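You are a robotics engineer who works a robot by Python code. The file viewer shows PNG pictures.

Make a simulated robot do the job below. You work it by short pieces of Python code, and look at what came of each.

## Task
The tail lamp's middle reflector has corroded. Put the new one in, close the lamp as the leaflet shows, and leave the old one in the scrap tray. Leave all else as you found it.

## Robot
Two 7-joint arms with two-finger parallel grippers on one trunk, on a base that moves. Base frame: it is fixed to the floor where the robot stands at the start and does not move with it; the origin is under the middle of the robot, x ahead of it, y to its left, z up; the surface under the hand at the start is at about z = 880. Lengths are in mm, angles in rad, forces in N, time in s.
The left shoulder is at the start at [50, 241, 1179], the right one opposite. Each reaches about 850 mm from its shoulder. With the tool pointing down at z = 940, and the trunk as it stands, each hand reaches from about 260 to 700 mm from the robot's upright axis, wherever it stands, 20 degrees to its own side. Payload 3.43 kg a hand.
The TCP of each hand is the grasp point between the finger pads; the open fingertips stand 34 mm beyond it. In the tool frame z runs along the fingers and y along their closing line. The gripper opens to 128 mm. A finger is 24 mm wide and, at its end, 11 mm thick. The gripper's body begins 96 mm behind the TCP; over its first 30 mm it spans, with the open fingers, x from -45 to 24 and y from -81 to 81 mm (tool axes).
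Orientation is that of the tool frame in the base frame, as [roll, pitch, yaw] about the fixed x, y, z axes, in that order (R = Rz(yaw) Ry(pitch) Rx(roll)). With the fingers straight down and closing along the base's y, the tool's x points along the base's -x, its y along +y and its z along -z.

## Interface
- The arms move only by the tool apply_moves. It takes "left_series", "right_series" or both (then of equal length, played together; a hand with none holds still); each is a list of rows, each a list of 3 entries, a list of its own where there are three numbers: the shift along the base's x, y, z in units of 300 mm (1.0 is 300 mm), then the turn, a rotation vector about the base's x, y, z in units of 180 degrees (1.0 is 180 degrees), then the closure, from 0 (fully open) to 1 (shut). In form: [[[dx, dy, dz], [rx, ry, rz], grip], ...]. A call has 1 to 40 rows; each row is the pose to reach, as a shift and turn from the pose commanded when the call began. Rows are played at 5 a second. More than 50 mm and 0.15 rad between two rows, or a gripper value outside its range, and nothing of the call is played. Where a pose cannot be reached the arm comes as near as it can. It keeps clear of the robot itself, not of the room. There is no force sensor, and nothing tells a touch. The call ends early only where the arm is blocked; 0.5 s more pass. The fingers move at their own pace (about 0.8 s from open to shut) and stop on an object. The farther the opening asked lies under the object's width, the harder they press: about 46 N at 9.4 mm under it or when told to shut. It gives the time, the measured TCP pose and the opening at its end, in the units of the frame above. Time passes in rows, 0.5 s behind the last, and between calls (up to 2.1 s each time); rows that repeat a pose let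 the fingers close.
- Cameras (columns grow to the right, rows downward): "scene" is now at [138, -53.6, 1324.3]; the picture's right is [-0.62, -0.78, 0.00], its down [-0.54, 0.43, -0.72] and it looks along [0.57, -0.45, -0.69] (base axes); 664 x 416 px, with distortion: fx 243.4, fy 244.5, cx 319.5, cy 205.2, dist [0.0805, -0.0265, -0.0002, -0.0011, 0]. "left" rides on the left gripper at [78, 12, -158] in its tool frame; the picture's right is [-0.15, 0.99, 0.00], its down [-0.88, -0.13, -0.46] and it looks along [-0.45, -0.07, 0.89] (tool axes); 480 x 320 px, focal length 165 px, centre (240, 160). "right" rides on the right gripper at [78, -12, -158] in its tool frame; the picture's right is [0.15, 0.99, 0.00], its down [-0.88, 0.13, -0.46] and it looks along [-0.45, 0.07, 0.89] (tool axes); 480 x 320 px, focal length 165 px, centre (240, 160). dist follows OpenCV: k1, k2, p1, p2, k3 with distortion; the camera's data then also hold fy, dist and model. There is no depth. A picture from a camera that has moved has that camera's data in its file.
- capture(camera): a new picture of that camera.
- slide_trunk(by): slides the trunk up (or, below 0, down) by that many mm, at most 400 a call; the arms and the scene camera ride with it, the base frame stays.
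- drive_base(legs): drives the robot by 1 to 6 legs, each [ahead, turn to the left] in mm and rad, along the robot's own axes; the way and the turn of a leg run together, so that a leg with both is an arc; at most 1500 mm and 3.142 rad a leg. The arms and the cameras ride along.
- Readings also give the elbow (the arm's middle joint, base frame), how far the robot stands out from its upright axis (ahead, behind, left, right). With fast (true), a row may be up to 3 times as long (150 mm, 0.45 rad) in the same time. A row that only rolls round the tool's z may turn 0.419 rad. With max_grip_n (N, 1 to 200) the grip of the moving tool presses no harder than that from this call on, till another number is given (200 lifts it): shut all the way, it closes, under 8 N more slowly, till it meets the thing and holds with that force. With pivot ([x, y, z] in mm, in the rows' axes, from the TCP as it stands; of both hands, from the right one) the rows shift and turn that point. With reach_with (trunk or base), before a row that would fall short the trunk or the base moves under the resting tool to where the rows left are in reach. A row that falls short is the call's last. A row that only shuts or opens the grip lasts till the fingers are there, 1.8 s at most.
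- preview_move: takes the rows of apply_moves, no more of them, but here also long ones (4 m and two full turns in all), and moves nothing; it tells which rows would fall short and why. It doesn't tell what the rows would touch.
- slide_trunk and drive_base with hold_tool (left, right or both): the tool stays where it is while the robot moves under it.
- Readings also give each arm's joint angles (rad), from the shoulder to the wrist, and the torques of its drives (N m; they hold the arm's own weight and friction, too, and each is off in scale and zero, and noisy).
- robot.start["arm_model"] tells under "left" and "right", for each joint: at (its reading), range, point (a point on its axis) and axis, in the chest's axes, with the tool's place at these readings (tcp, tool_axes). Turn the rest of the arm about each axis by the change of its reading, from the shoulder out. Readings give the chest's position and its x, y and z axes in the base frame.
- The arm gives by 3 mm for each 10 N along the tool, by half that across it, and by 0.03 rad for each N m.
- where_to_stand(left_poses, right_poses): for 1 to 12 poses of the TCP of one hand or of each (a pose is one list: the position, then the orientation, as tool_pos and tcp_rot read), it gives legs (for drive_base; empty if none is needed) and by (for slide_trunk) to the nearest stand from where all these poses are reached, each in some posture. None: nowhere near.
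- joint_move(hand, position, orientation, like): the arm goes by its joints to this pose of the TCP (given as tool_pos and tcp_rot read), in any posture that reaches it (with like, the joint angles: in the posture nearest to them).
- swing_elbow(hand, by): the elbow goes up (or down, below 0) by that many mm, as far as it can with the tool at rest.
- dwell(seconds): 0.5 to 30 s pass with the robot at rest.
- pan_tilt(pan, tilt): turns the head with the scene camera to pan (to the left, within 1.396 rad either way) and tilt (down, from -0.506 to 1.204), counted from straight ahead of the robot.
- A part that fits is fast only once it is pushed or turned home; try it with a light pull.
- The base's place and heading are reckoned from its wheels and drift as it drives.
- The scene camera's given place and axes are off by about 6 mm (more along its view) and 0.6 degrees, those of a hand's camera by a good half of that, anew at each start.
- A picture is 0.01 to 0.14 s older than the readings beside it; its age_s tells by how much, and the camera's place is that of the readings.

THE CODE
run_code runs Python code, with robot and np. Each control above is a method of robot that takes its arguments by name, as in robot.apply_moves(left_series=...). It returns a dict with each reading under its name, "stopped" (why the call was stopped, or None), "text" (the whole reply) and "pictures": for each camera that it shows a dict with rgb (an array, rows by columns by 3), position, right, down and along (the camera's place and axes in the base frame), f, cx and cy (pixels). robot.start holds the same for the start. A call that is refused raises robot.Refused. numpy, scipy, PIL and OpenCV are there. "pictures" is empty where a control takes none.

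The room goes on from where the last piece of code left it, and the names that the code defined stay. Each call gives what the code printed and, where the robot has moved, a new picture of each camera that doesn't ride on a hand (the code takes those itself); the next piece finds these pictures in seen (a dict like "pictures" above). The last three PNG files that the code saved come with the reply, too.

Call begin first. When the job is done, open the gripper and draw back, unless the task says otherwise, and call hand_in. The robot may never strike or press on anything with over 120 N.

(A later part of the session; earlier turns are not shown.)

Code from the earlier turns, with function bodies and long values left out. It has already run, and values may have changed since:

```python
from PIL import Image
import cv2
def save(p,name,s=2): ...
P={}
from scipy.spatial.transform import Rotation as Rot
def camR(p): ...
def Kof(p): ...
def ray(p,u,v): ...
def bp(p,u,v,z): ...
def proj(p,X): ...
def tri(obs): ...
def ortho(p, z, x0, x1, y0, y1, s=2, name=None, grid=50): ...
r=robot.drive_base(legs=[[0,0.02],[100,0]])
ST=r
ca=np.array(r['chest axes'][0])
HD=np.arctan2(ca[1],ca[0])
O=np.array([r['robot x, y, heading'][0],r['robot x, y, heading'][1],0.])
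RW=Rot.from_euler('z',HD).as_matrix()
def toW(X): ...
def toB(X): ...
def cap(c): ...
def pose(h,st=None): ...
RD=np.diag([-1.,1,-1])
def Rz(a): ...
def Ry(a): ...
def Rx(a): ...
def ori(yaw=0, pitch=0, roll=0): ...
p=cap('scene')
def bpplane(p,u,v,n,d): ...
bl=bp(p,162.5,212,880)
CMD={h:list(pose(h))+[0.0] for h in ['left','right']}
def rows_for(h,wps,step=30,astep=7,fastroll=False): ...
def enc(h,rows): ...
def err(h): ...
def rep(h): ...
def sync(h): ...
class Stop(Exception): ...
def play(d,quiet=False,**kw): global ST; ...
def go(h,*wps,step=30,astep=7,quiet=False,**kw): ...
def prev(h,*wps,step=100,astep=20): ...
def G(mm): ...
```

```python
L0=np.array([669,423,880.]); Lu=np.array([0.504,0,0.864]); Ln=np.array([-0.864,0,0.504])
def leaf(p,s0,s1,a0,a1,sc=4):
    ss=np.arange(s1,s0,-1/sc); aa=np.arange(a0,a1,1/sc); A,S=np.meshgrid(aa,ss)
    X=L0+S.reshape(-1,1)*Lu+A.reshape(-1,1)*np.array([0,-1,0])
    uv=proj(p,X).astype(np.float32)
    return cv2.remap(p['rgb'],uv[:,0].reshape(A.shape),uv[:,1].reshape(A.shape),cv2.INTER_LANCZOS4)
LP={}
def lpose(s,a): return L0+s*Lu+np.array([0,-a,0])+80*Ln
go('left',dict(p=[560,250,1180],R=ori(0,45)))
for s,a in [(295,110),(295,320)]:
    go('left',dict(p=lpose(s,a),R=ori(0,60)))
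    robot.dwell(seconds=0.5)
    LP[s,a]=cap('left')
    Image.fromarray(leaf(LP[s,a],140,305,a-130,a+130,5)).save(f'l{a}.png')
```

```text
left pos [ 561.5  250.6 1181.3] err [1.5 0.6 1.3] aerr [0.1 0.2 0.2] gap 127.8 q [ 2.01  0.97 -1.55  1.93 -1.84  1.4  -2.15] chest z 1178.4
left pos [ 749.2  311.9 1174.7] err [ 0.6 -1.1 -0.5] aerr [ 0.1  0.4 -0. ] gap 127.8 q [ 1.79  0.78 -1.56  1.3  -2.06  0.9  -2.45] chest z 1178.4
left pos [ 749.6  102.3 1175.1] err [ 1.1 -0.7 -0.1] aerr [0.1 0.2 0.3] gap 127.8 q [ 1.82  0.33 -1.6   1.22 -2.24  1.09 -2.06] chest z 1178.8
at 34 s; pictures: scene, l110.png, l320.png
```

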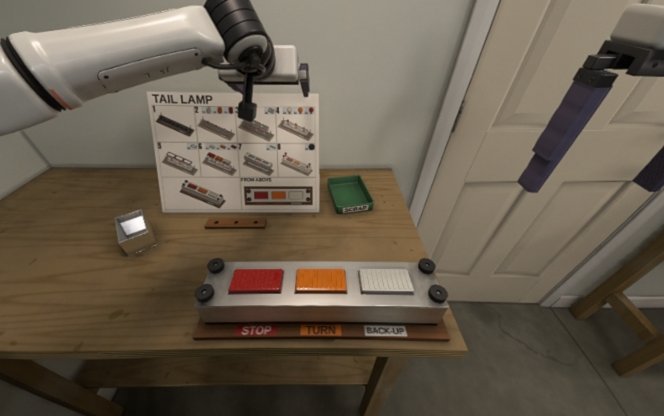

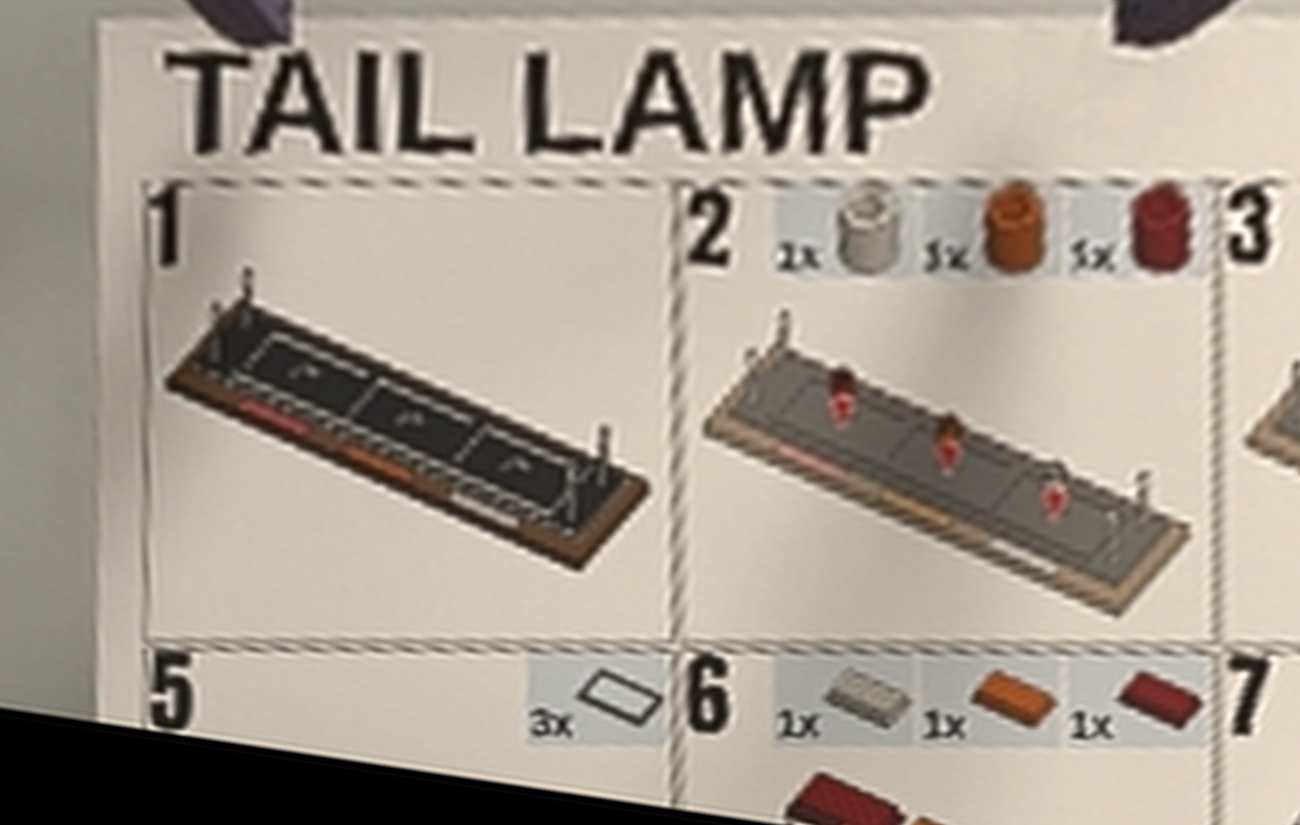

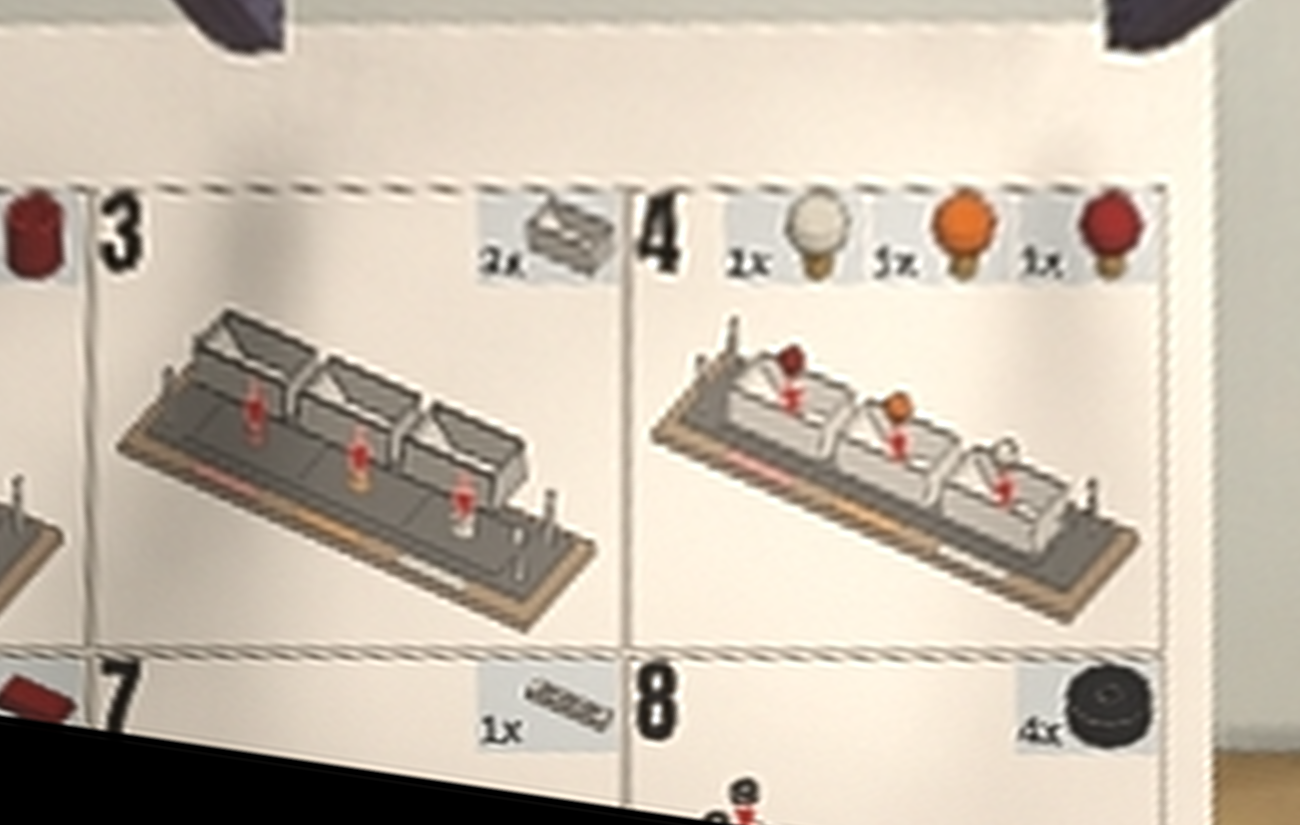

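```python
for s,a in [(190,320),(190,110)]:
    go('left',dict(p=lpose(s,a),R=ori(0,60)))
    robot.dwell(seconds=0.5)
    LP[s,a]=cap('left')
    Image.fromarray(leaf(LP[s,a],30,195,a-130,a+130,5)).save(f'l{a}.png')
ims=[]
for s,a in [(130,110),(130,320)]:
    go('left',dict(p=lpose(s,a),R=ori(0,60)))
    robot.dwell(seconds=0.5)
    LP[s,a]=cap('left')
    ims.append(leaf(LP[s,a],0,100,a-130,a+130,5))
Image.fromarray(np.vstack(ims)).save('l3.png')
```

```text
left pos [ 697.1  101.3 1084.5] err [ 1.5 -1.7  0. ] aerr [ 0.   0.1 -0. ] gap 127.8 q [ 1.7   0.46 -1.68  1.57 -2.47  1.14 -1.77] chest z 1178.8
left pos [ 696.4  312.2 1083. ] err [ 0.7 -0.8 -1.5] aerr [ 0.   0.1 -0.1] gap 127.8 q [ 1.73  0.96 -1.72  1.65 -2.32  0.81 -2.11] chest z 1178.8
left pos [ 665.4  313.9 1033.5] err [-0.   0.9  0.9] aerr [ 0.  0. -0.] gap 127.8 q [ 1.62  1.04 -1.73  1.79 -2.51  0.8  -1.95] chest z 1178.8
left pos [ 666.3  103.  1032.4] err [ 0.9 -0.  -0.2] aerr [0.  0.1 0.1] gap 127.8 q [ 1.6   0.5  -1.69  1.7  -2.61  1.2  -1.66] chest z 1176.9
at 41 s; pictures: scene, l320.png, l110.png, l3.png
```

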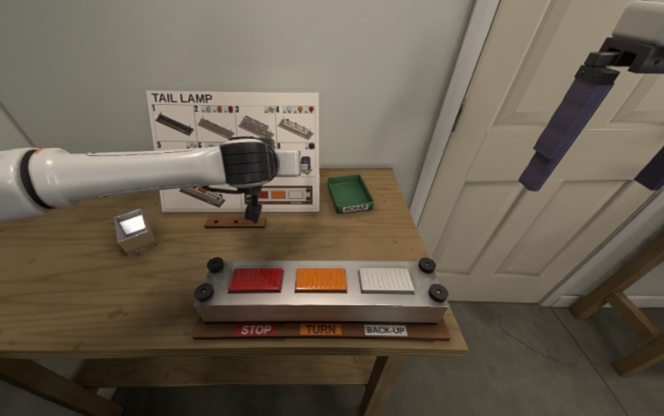

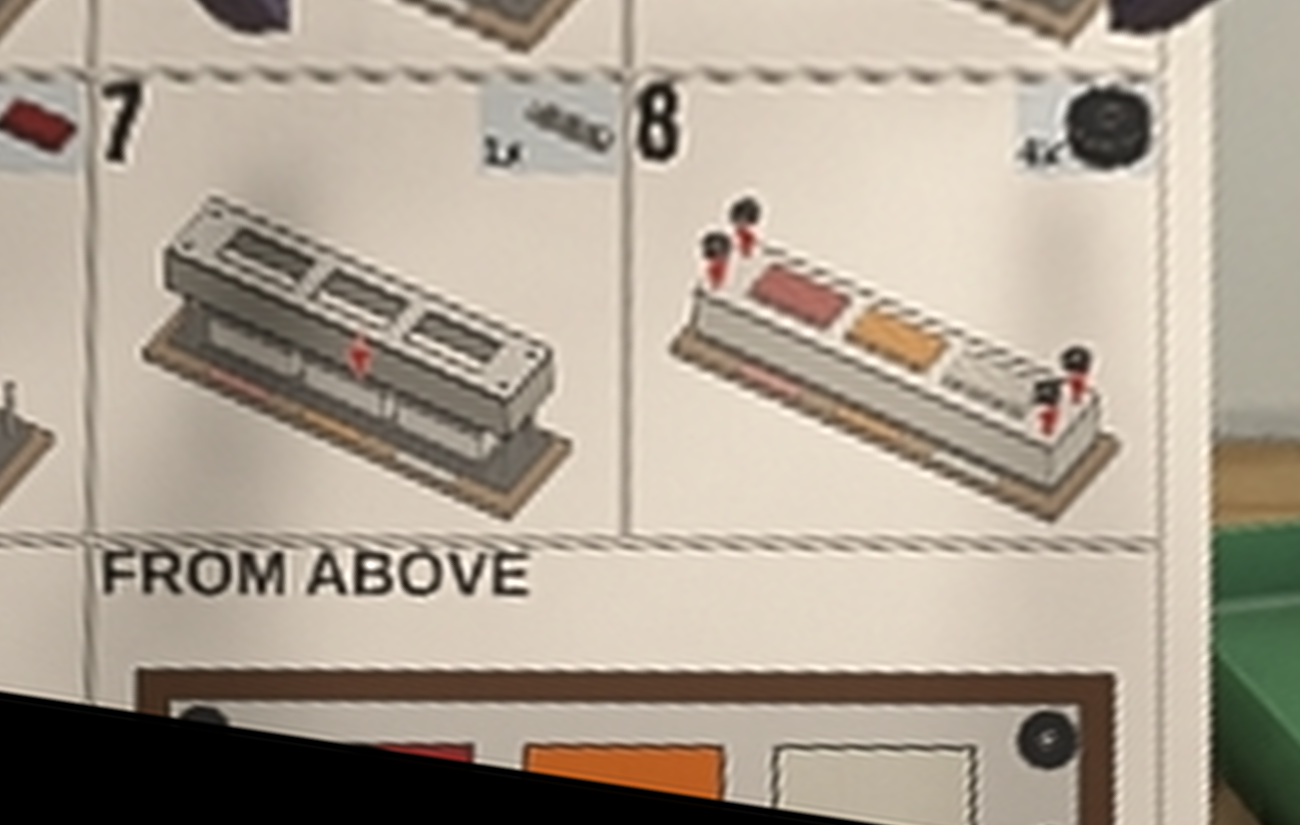

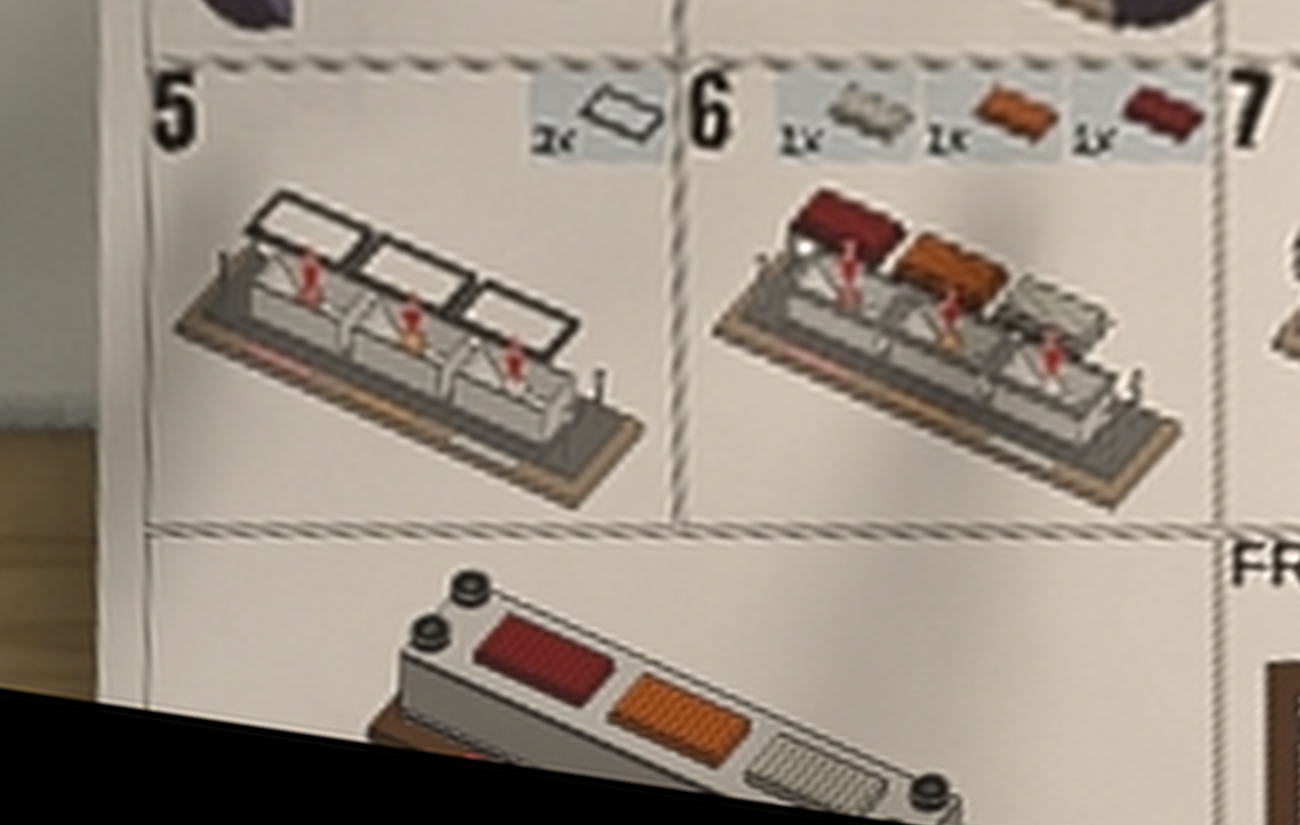

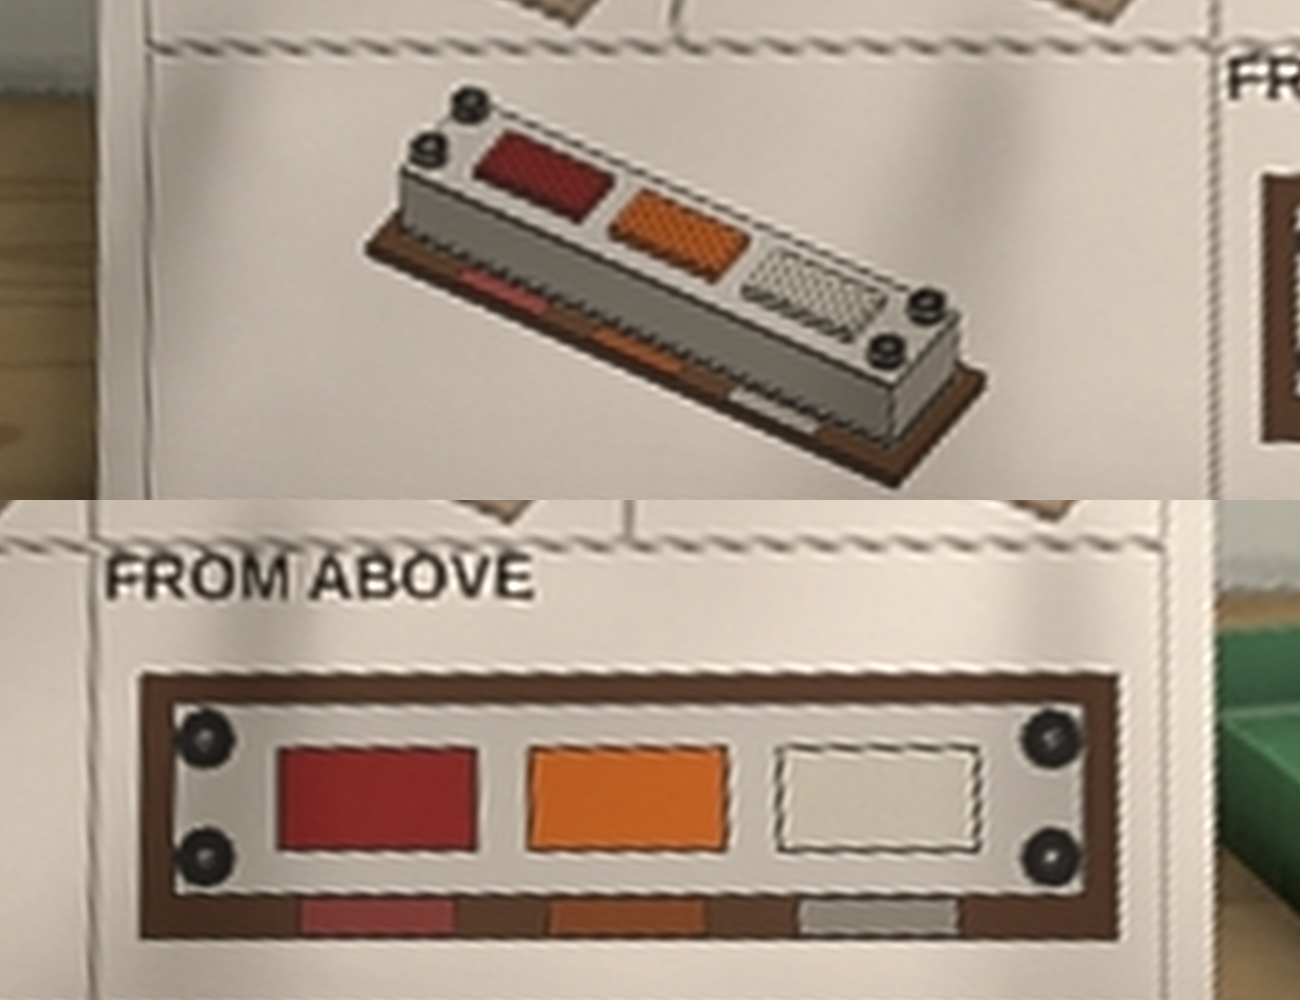

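```python
def snap(h,wait=0.5):
    global ST
    if wait: ST=robot.dwell(seconds=wait)
    p=cap(h); p['tcp']=pose(h); p['cmd']=(CMD[h][0].copy(),CMD[h][1].copy()); p['hand']=h; p['gap']=ST[h+'_finger_gap']
    return p
def crop(p,X,half=40,s=6,marks=None):
    uv=proj(p,X)[0]; u0,v0=int(round(uv[0]))-half,int(round(uv[1]))-half
    M=np.array([[s,0,-u0*s+(s-1)/2],[0,s,-v0*s+(s-1)/2]],float)
    im=cv2.warpAffine(p['rgb'],M,(2*half*s,2*half*s),flags=cv2.INTER_CUBIC)
    if marks is not None:
        for q in proj(p,marks): cv2.drawMarker(im,(int(round((q[0]-u0)*s+(s-1)/2)),int(round((q[1]-v0)*s+(s-1)/2))),(0,255,0),0,7,1)
    cv2.putText(im,f'{u0},{v0}',(2,12),0,0.45,(255,255,0),1)
    return im
def sheet(ims,name,cols=3):
    H=max(i.shape[0] for i in ims); W=max(i.shape[1] for i in ims); rows=(len(ims)+cols-1)//cols
    S=np.zeros((rows*H,cols*W,3),np.uint8)
    for k,i in enumerate(ims): S[(k//cols)*H:(k//cols)*H+i.shape[0],(k%cols)*W:(k%cols)*W+i.shape[1]]=i
    Image.fromarray(S).save(name)
go('left',dict(p=[600,130,1090],R=ori(0,50)),dict(p=[420,175,1060],R=ori(0,0)))
CL=[snap('left')]
save(CL[0],'a.png',3)
for y in [-90,-45,45,90]:
    print(y); prev('left',dict(p=[400,175,1040],R=ori(y,0)))
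```

```text
left pos [ 420.2  174.5 1058.9] err [ 0.2 -0.5 -1.1] aerr [-0.1  0.1 -0.1] gap 127.8 q [ 1.79  0.75 -1.46  1.89 -1.33  1.76 -1.97] chest z 1179.0
-90
left hand would fall short: row 4, 5 (row 4: joint 6, 7 at its end (1 is at the shoulder); short by 3.0 mm and 0.14 rad; another posture of the arm reaches the last pose; with reach_with the robot looks for a place from which the rows are in reach)
-45
every row is in reach
45
every row is in reach
90
every row is in reach
at 45 s; pictures: scene, a.png
```

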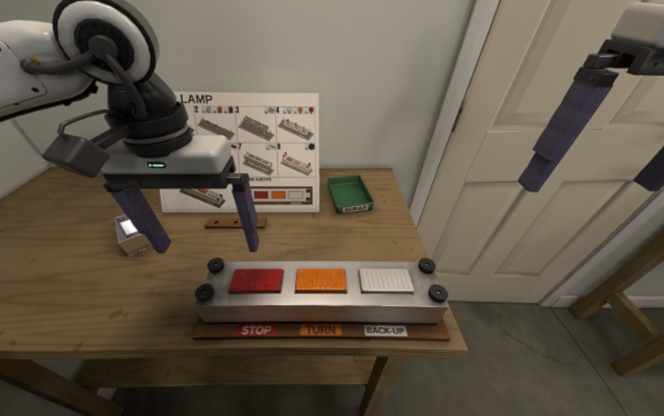

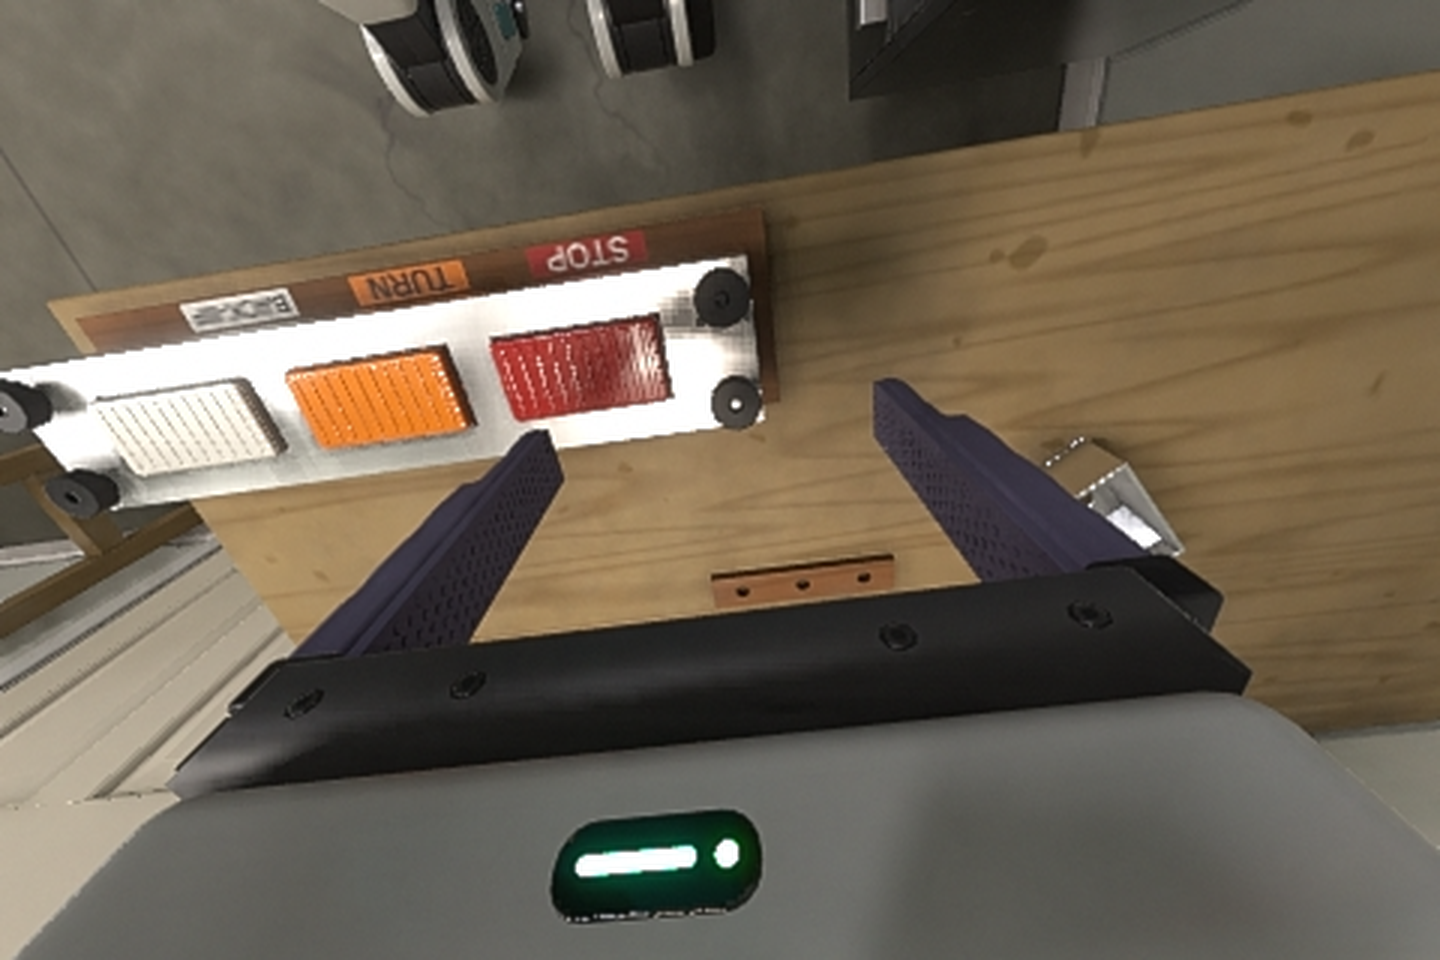

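```python
for pp,R in [([400,175,1035],ori(-45)),([400,175,1035],ori(0)),([400,175,1035],ori(45)),([400,175,1035],ori(90)),([400,175,1035],ori(135)),([400,175,1035],ori(180)),([400,175,1120],ori(180)),([400,100,1100],ori(90)),([450,175,1020],ori(0,35)),([400,120,1020],ori(90,-35)),([400,240,1040],ori(90,25))]:
    go('left',dict(p=pp,R=R),astep=8); CL.append(snap('left'))
sheet([crop(p,[400,178,972],45,4) for p in CL],'a.png',4)
```

```text
left pos [ 400.9  175.  1034.7] err [ 0.9 -0.  -0.3] aerr [-0.1  0.1 -0.1] gap 127.8 q [ 1.72  0.79 -1.43  2.   -1.37  1.75 -2.7 ] chest z 1176.4
left pos [ 400.5  174.5 1034.2] err [ 0.5 -0.5 -0.8] aerr [ 0.  -0.2  0.2] gap 127.8 q [ 1.74  0.79 -1.47  2.   -1.37  1.72 -1.91] chest z 1180.3
left pos [ 400.5  173.2 1035.5] err [ 0.5 -1.8  0.5] aerr [0.2 0.  0.3] gap 127.8 q [ 1.8   0.78 -1.53  1.99 -1.34  1.69 -1.13] chest z 1176.0
left pos [ 402.4  174.8 1033.9] err [ 2.4 -0.2 -1.1] aerr [0.2 0.1 0. ] gap 127.8 q [ 1.85  0.78 -1.58  1.99 -1.31  1.66 -0.35] chest z 1175.6
left pos [ 402.2  174.8 1033.9] err [ 2.2 -0.2 -1.1] aerr [ 0.1 -0.2  0.1] gap 127.8 q [ 1.87  0.79 -1.63  2.   -1.31  1.62  0.43] chest z 1181.9
left pos [ 402.3  175.3 1033.8] err [ 2.3  0.3 -1.2] aerr [ 0.1 -0.1  0.2] gap 127.8 q [ 1.93  0.78 -1.69  2.   -1.29  1.59  1.2 ] chest z 1179.3
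left pos [ 399.2  174.8 1120.7] err [-0.8 -0.2  0.7] aerr [ 0.1 -0.  -0. ] gap 127.8 q [ 2.06  0.74 -1.58  1.88 -1.13  1.76  1.17] chest z 1179.2
left pos [ 400.9   98.9 1099.1] err [ 0.9 -1.1 -0.9] aerr [ 0.3 -0.  -0.1] gap 127.8 q [ 1.88  0.52 -1.44  1.82 -1.23  1.78 -0.22] chest z 1178.9
left pos [ 450.4  175.4 1020.6] err [0.4 0.4 0.6] aerr [ 0.1 -0.1 -0.4] gap 127.8 q [ 1.82  0.89 -1.69  2.35 -2.02  1.45 -1.64] chest z 1177.0
STOPPED stopped in row 10 (left hand): the arm was blocked; the commanded pose is now the measured one
clock: 67.9
left_tool_pos: [789.6, -253.6, 1023.0]
left_tcp_rot: [-2.882, -0.042, 2.232]
left_finger_gap: 127.8
left_joint angles: [1.73, 0.892, -1.513, 2.051, -1.48, 1.433, -1.091]
left_joint torques: [10.62, 0.71, 3.61, -1.95, -1.17, 0.49, -0.44]
left_elbow: [1137.1, -147.4, 1212.7]
right_tool_pos: [319.1, -133.3, 1174.2]
right_tcp_rot: [3.139, 0.001, 1.359]
right_finger_gap: 128.0
right_joint angles: [-0.37, 2.32, 0.649, 1.665, 2.272, -1.635, 0.501]
right_joint torques: [7.29, 5.82, 4.89, -3.06, 0.02, 0.17, -0.22]
right_elbow: [247.5, 154.4, 1377.2]
left joints allow a turn about the tool's z of: [1.92, -4.014]
trunk travel left (down, up): [-350.0, 51.0]
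robot x, y, heading: [728.2, 199.4, -1.778]
stands out: [501.0, 280.0, 529.0, 535.0]
chest position: [727.8, 201.1, 1179.2]
chest axes: [[-0.2098, -0.9777, 0.0003], [0.9777, -0.2098, 0.0007], [-0.0006, 0.0004, 1.0]]
head pan, tilt: [0.0, 0.7]
stopped in row 10 (left hand): the arm was blocked; the commanded pose is now the measured one
left pos [ 435.8  154.2 1023. ] err [35.8 34.2  3. ] aerr [ 25.9 -24.9 -33.9] gap 127.8 q [ 1.73  0.89 -1.51  2.05 -1.48  1.43 -1.09] chest z 1179.2
Traceback (most recent call last):
  File "code11", line 3, in <module>
    go('left',dict(p=pp,R=R),astep=8); CL.append(snap('left'))
    ~~^^^^^^^^^^^^^^^^^^^^^^^^^^^^^^^
  File "code7", line 43, in go
    def go(h,*wps,step=30,astep=7,quiet=False,**kw): return play({h:rows_for(h,wps,step,astep)},quiet=quiet,**kw)
                                                            ~~~~^^^^^^^^^^^^^^^^^^^^^^^^^^^^^^^^^^^^^^^^^^^^^^^^^
  File "code7", line 39, in play
    raise Stop(r['stopped'])
Stop: stopped in row 10 (left hand): the arm was blocked; the commanded pose is now the measured one
at 68 s; pictures: scene
```

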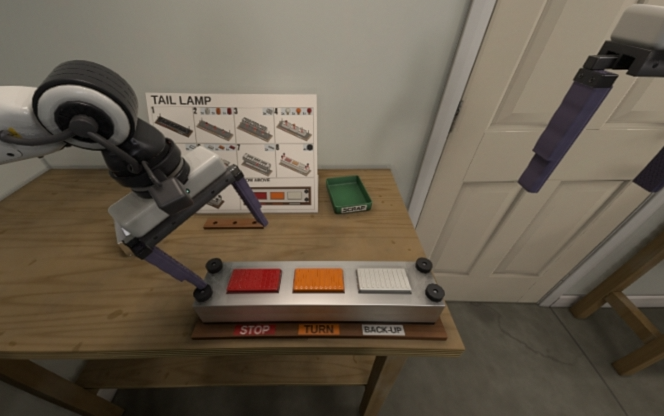

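```python
go('left',dict(d=[0,0,60]),step=15)
def tips(p,R,g):
    w=(1-g)*64
    return np.array([p+R@np.array([x,y,34]) for x in (-12,12) for y in (-w-11,-w,w,w+11)])
def go(h,*wps,step=30,astep=7,quiet=False,zmin=990,**kw):
    rows=rows_for(h,wps,step,astep)
    lo=min(tips(*r)[:,2].min() for r in rows); lo0=tips(*CMD[h])[:,2].min()
    if lo<zmin-0.01 and lo<lo0-0.3: raise ValueError(f'fingertip would reach z={lo:.1f} < {zmin}')
    return play({h:rows},quiet=quiet,**kw)
go('left',dict(p=[420,175,1100],R=ori(0)),dict(p=[420,175,1060]))
q=snap('left'); print(ST['text'])
s_new=cap('scene')
sheet([crop(CL[0],[400,178,972],60,5),crop(q,[400,178,972],60,5)],'a.png',2)
def shift(a,b,box):
    x0,y0,x1,y1=box
    A=cv2.cvtColor(a['rgb'],cv2.COLOR_RGB2GRAY)[y0:y1,x0:x1].astype(np.float32);B=cv2.cvtColor(b['rgb'],cv2.COLOR_RGB2GRAY)[y0:y1,x0:x1].astype(np.float32)
    W=np.eye(2,3,dtype=np.float32); cc,W=cv2.findTransformECC(cv2.GaussianBlur(A,(0,0),1.5),cv2.GaussianBlur(B,(0,0),1.5),W,cv2.MOTION_TRANSLATION); return np.round(W[:,2],2),round(cc,3)
print(p.keys())
```

```text
left pos [ 438.3  159.4 1084.1] err [2.5 5.2 1.1] aerr [-0.9  0.9  1.4] gap 128.0 q [ 1.82  0.87 -1.43  1.97 -1.35  1.55 -1.1 ] chest z 1177.2
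left pos [ 424.2  182.6 1057.9] err [ 4.2  7.6 -2.1] aerr [-0.   0.8  1.6] gap 128.0 q [ 1.83  0.76 -1.52  1.87 -1.31  1.74 -1.97] chest z 1178.7
clock: 73.0
left_tool_pos: [819.8, -247.8, 1058.0]
left_tcp_rot: [-3.141, -0.014, 1.388]
left_finger_gap: 128.0
left_joint angles: [1.831, 0.759, -1.518, 1.873, -1.309, 1.74, -1.972]
left_joint torques: [12.24, -0.43, 4.85, -1.6, 0.11, 0.07, -0.15]
left_elbow: [1100.1, -166.8, 1241.9]
right_tool_pos: [322.3, -138.0, 1173.7]
right_tcp_rot: [3.141, 0.0, 1.361]
right_finger_gap: 128.0
right_joint angles: [-0.374, 2.323, 0.651, 1.667, 2.274, -1.63, 0.504]
right_joint torques: [7.2, 5.66, 4.68, -3.06, -0.04, 0.09, -0.21]
right_elbow: [250.6, 151.8, 1379.1]
trunk travel left (down, up): [-350.0, 51.0]
robot x, y, heading: [730.9, 200.0, -1.781]
stands out: [467.0, 280.0, 501.0, 533.0]
chest position: [729.5, 200.8, 1178.7]
chest axes: [[-0.2086, -0.978, 0.0], [0.978, -0.2086, 0.0], [0.0, 0.0, 1.0]]
head pan, tilt: [0.0, 0.7]
dict_keys(['position', 'right', 'down', 'along', 'f', 'cx', 'cy', 'fy', 'dist', 'model', 'age_s', 'rgb'])
at 73 s; pictures: scene, a.png
```

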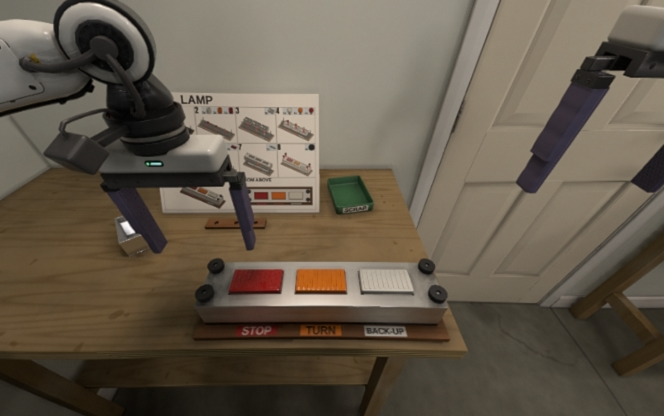

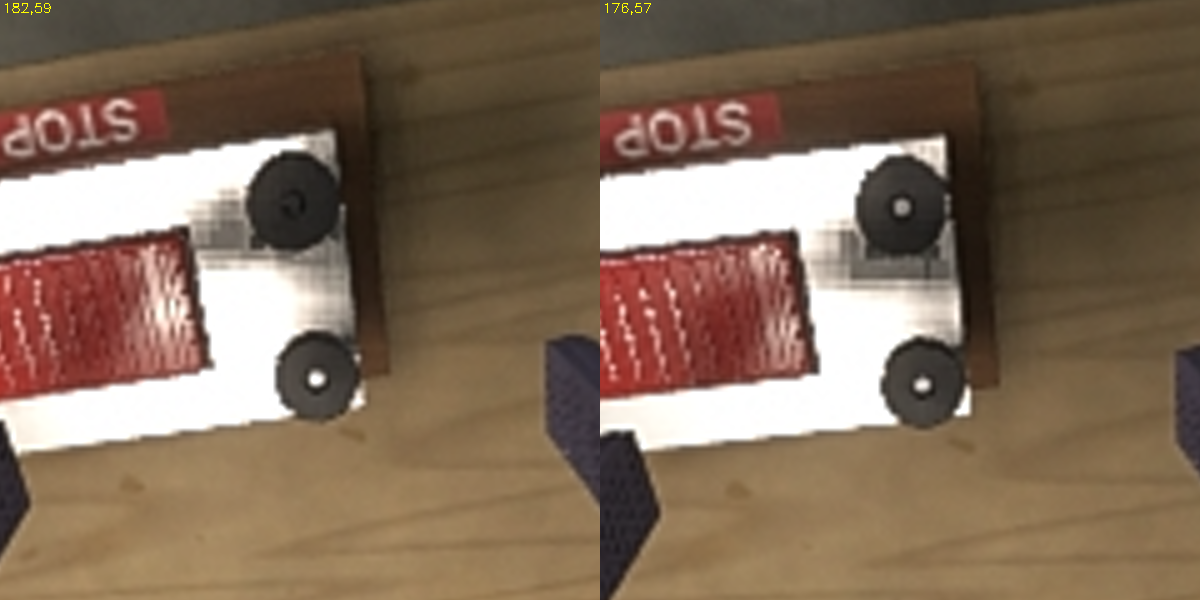

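```python
def resync(h,n=8):
    E=[];A=[]
    for i in range(n):
        go(h,dict(d=[0,0,6 if i%2==0 else -6]),dict(n=1),quiet=True,zmin=0); e,a=err(h); E.append(e);A.append(a)
    e=np.mean(E,0);a=np.mean(A,0); print('resync',np.round(e,2),np.round(np.std(E,0),2),np.round(a,2),np.round(np.std(A,0),2))
    CMD[h][0]=CMD[h][0]+e; CMD[h][1]=Rot.from_rotvec(np.radians(a)).as_matrix()@CMD[h][1]
resync('left',10)
n0=len(CL)
for pp,R in [([400,175,1080],ori(90)),([400,130,1050],ori(90,-30)),([400,240,1050],ori(90,25)),([400,100,1050],ori(0)),([420,0,1050],ori(0)),([420,-120,1050],ori(0)),([400,0,1050],ori(90))]:
    go('left',dict(p=pp,R=R),astep=8); CL.append(snap('left'))
sheet([crop(p,[400,178,972],45,4) for p in CL[:12]],'a.png',4)
sheet([crop(p,[400,178,972],45,4) for p in CL[12:]],'b.png',4)
```

```text
resync [ 3.68  5.67 -0.3 ] [0.47 0.51 0.4 ] [-0.04  0.8   1.57] [0.05 0.   0.02]
left pos [ 400.2  174.6 1079.7] err [ 0.2 -0.4 -0.3] aerr [0.2 0.1 0.1] gap 128.0 q [ 1.99  0.77 -1.62  1.94 -1.2   1.69 -0.38] chest z 1180.4
left pos [ 400.4  129.7 1049.1] err [ 0.4 -0.3 -0.9] aerr [-0.1  0.2  0.2] gap 128.0 q [ 1.78  1.02 -1.56  2.04 -1.12  1.24 -0.56] chest z 1177.5
left pos [ 401.1  241.7 1050.1] err [1.1 1.7 0.1] aerr [-0.1 -0.1  0.1] gap 128.0 q [ 2.09  0.66 -1.89  1.98 -1.35  1.83 -0.35] chest z 1179.4
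left pos [ 400.2  100.7 1050.9] err [0.2 0.7 0.9] aerr [-0.1  0.1 -0.2] gap 128.0 q [ 1.94  0.55 -1.64  1.9  -1.24  1.58 -1.81] chest z 1178.2
left pos [4.1900e+02 6.0000e-01 1.0504e+03] err [-1.   0.6  0.4] aerr [0.  0.2 0.1] gap 128.0 q [ 1.91  0.22 -1.64  1.62 -1.24  1.57 -1.76] chest z 1180.5
left pos [ 418.3 -120.  1049. ] err [-1.7  0.  -1. ] aerr [0.1 0.1 0. ] gap 128.0 q [ 1.91 -0.17 -1.64  1.21 -1.22  1.58 -1.77] chest z 1179.1
left pos [4.0020e+02 2.0000e-01 1.0504e+03] err [0.2 0.2 0.4] aerr [-0.1  0.3  0.1] gap 128.0 q [ 2.08  0.22 -1.8   1.69 -1.09  1.41 -0.2 ] chest z 1179.2
at 96 s; pictures: scene, a.png, b.png
```

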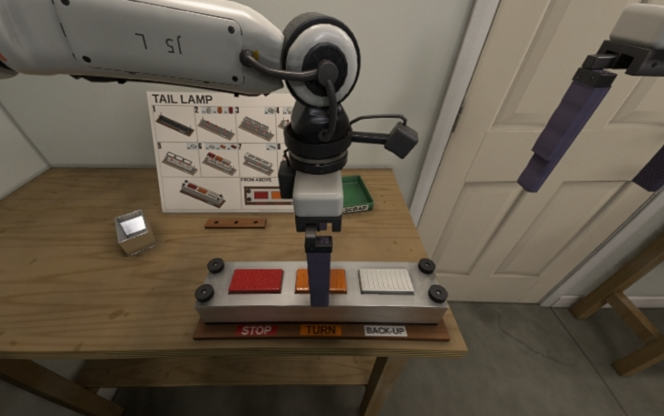

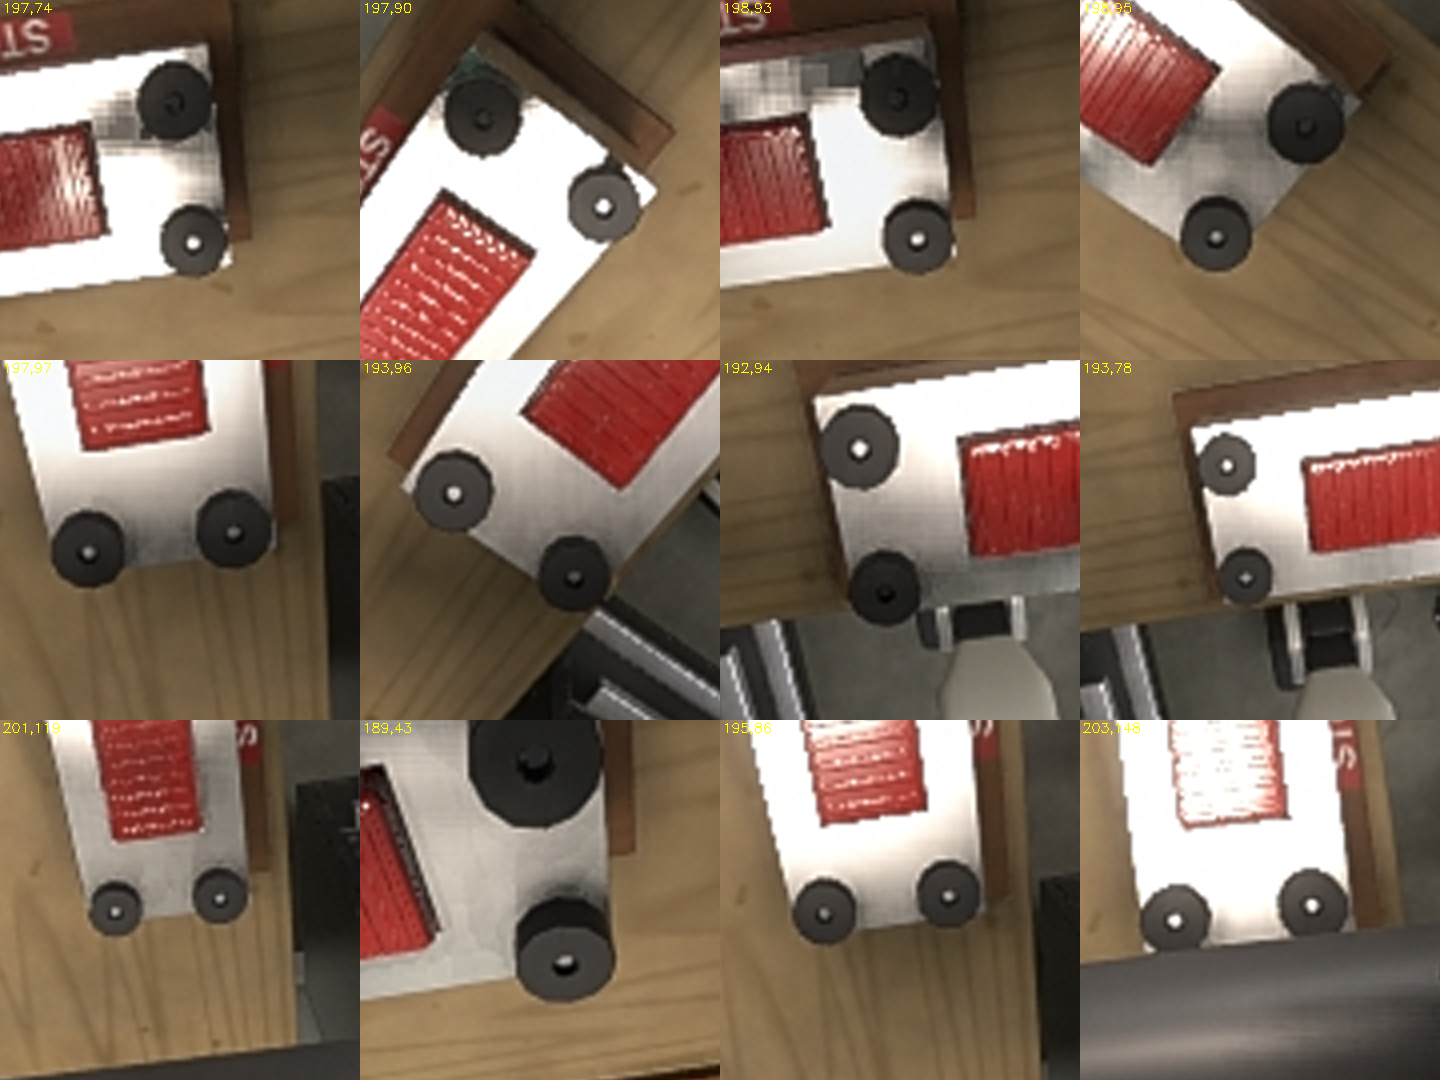

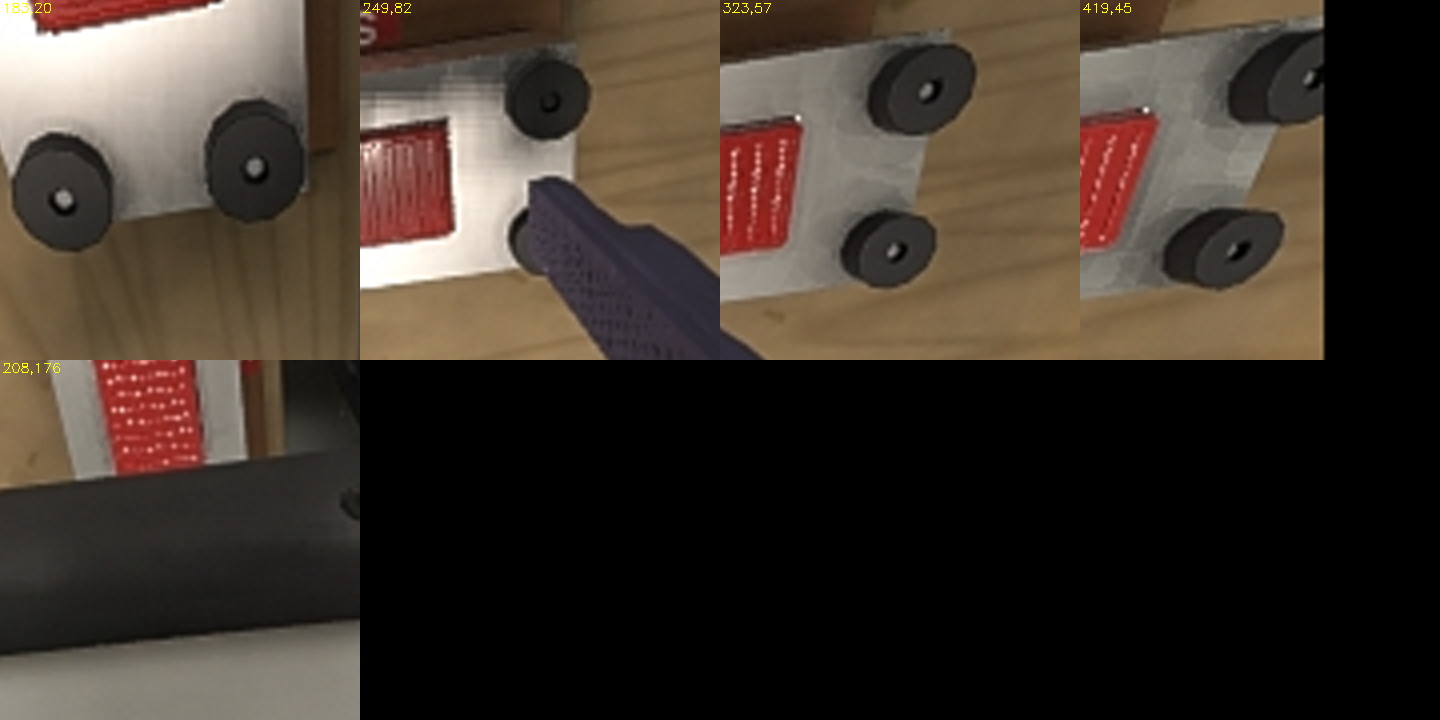

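```python
from scipy.optimize import least_squares
picks={0:[(174,102),(193,243)],1:[(483,118),(603,205)],2:[(898,98),(917,239)],3:[(1305,126),(1216,237)],4:[(234,533),(88,553)],5:[(574,577),(454,494)],6:[(884,593),(859,448)],7:[(1245,578),(1227,466)],8:[(220,899),(115,913)],9:[(536,764),(565,965)],10:[(948,896),(825,914)],11:[(1312,906),(1174,921)],12:[(255,170),(63,202)],13:[(550,102),None],14:[(929,90),(896,250)],15:[None,(1240,249)]}
OBS=[]
for k,v in picks.items():
    uv=proj(CL[k],[400,178,972])[0]; u0,v0=int(round(uv[0]))-45,int(round(uv[1]))-45
    for j,q in enumerate(v):
        if q: OBS.append((k,j,u0+(q[0]%360-1.5)/4,v0+(q[1]%360-1.5)/4))
for p in CL[:6]:
    t,R=p['tcp']; print(np.round(R.T@(p['position']-t),1), np.round(Rot.from_matrix(R.T@camR(p)).as_rotvec(degrees=True),2))
NOM={'left':(np.array([78,12,-158.]),Rot.from_matrix(np.mean([p['tcp'][1].T@camR(p) for p in CL],0)).as_matrix())}
def withcam(p,t,R,ct,cR,f=None):
    q=dict(p); q['position']=t+R@ct; M=R@cR; q['right'],q['down'],q['along']=M.T
    if f: q['f']=f
    return q
def blend(p,w):
    t=p['tcp'][0]*w+p['cmd'][0]*(1-w); R=Rot.from_rotvec(Rot.from_matrix(p['tcp'][1]@p['cmd'][1].T).as_rotvec()*w).as_matrix()@p['cmd'][1]; return t,R
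for mode in ['cam','meas','blend','cmd']:
  for cpp in [0,1]:
    def res(x):
        ct=NOM['left'][0]+x[:3]; cR=NOM['left'][1]@Rot.from_rotvec(x[3:6],degrees=True).as_matrix(); X=x[6:12].reshape(2,3); o=[]
        for k,j,u,v in OBS:
            p=CL[k]
            if mode=='cam': R=camR(p)@NOM['left'][1].T; t=p['position']-R@NOM['left'][0]
            else: t,R=blend(p,{'meas':1,'blend':.5,'cmd':0}[mode])
            o+=list(proj(withcam(p,t,R,ct,cR),X[j])[0]-0.5*cpp-[u,v])
        return np.r_[o,x[:3]/3*0.5,x[3:6]/0.35*0.5]
    s=least_squares(res,np.r_[np.zeros(6),375,178,972,428,178,972]); print(mode,cpp,np.round(s.x,2),np.sqrt(np.mean(s.fun[:-6]**2)))
```

```text
[  77.1    9.8 -157.5] [-19.93 -23.29  96.32]
[  77.     9.4 -158.2] [-20.03 -23.26  96.3 ]
[  77.9   10.7 -159.1] [-20.02 -23.18  96.52]
[  77.8   11.3 -158.1] [-19.95 -23.35  96.41]
[  80.6   11.5 -158.9] [-20.15 -23.24  96.35]
[  77.9   14.1 -159. ] [-19.91 -23.15  96.47]
cam 0 [-5.2800e+00  2.0100e+00  3.4600e+00 -6.0000e-02  3.7000e-01  1.3000e-01
  3.7715e+02  1.8413e+02  9.7022e+02  4.2867e+02  1.8385e+02  9.7080e+02] 0.48942783647312577
cam 1 [-4.9100e+00  1.7600e+00  3.8100e+00  4.0000e-02  2.7000e-01  1.3000e-01
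  3.7709e+02  1.8411e+02  9.6984e+02  4.2873e+02  1.8384e+02  9.7035e+02] 0.4688272014115666
meas 0 [-4.7700e+00  1.1100e+00  3.0000e+00 -3.8000e-01  4.9000e-01  2.2000e-01
  3.7747e+02  1.8559e+02  9.7204e+02  4.2900e+02  1.8516e+02  9.7235e+02] 0.4253751675939792
meas 1 [-4.4000e+00  8.6000e-01  3.3500e+00 -2.8000e-01  4.0000e-01  2.2000e-01
  3.7742e+02  1.8557e+02  9.7167e+02  4.2906e+02  1.8515e+02  9.7190e+02] 0.4096637216853336
blend 0 [-4.1400e+00  1.3800e+00  3.7800e+00 -4.6000e-01  4.4000e-01  7.0000e-02
  3.7717e+02  1.8545e+02  9.7074e+02  4.2880e+02  1.8516e+02  9.7124e+02] 0.29522921357622534
blend 1 [-3.7800e+00  1.1300e+00  4.1200e+00 -3.6000e-01  3.4000e-01  7.0000e-02
  3.7712e+02  1.8543e+02  9.7036e+02  4.2886e+02  1.8515e+02  9.7078e+02] 0.27678259632877594
cmd 0 [-3.4800e+00  1.7100e+00  4.5300e+00 -5.4000e-01  3.7000e-01 -8.0000e-02
  3.7688e+02  1.8532e+02  9.6936e+02  4.2861e+02  1.8516e+02  9.7005e+02] 0.36655391267340387
cmd 1 [-3.1200e+00  1.4700e+00  4.8700e+00 -4.4000e-01  2.7000e-01 -8.0000e-02
  3.7682e+02  1.8530e+02  9.6898e+02  4.2868e+02  1.8515e+02  9.6959e+02] 0.3547813302861713
at 96 s; pictures: none, as the robot has not moved
```

```python
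CAL={'left':(NOM['left'][0]+[-3.78,1.13,4.12],NOM['left'][1]@Rot.from_rotvec([-.36,.34,.07],degrees=True).as_matrix())}
def fix(p):
    h=p['hand']
    if h not in CAL: return p
    t,R=blend(p,0.5); q=withcam(p,t,R,*CAL[h]); q['cx']=239.5;q['cy']=159.5; q['T']=(t,R); return q
def look(h,wait=0.5): return fix(snap(h,wait))
def fingerpts(p):
    t,R=p['T']; w=p['gap']/2
    return np.array([t+R@np.array([x,y,34]) for x in (-12,12) for y in (-w-11,-w,w,w+11)])
go('left',dict(p=[400,150,1100],R=ori(45)),dict(p=[420,330,1100],R=ori(0)))
ims=[]
for g in [128,60,26,0]:
    go('left',dict(g=G(g)),dict(n=4),quiet=True); q=look('left'); print(q['gap'])
    ims.append(crop(q,q['T'][0]+[0,0,-34],70,5,fingerpts(q)))
sheet(ims,'a.png',2)
go('left',dict(g=0),dict(n=3),quiet=True)
prev('right',dict(p=[400,-185,1040],R=ori(0)))
for y in [-135,-90,-45,45,90,135]:
    print(y); prev('right',dict(p=[400,-185,1040],R=ori(0)),dict(R=ori(y)))
```

```text
left pos [ 420.6  330.6 1099.8] err [ 0.6  0.6 -0.2] aerr [-0.1  0.1 -0. ] gap 128.0 q [ 2.03  1.11 -1.65  1.82 -1.28  1.84 -2.4 ] chest z 1180.8
128.0
59.8
25.9
0.2
every row is in reach
-135
right hand would fall short: row 9 (row 9: joint 2, 7 at its end (1 is at the shoulder); short by 2.0 mm and 0.244 rad; another posture of the arm reaches the last pose; with reach_with the robot looks for a place from which the rows are in reach)
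-90
every row is in reach
-45
every row is in reach
45
every row is in reach
90
every row is in reach
135
every row is in reach
at 110 s; pictures: scene, a.png
```

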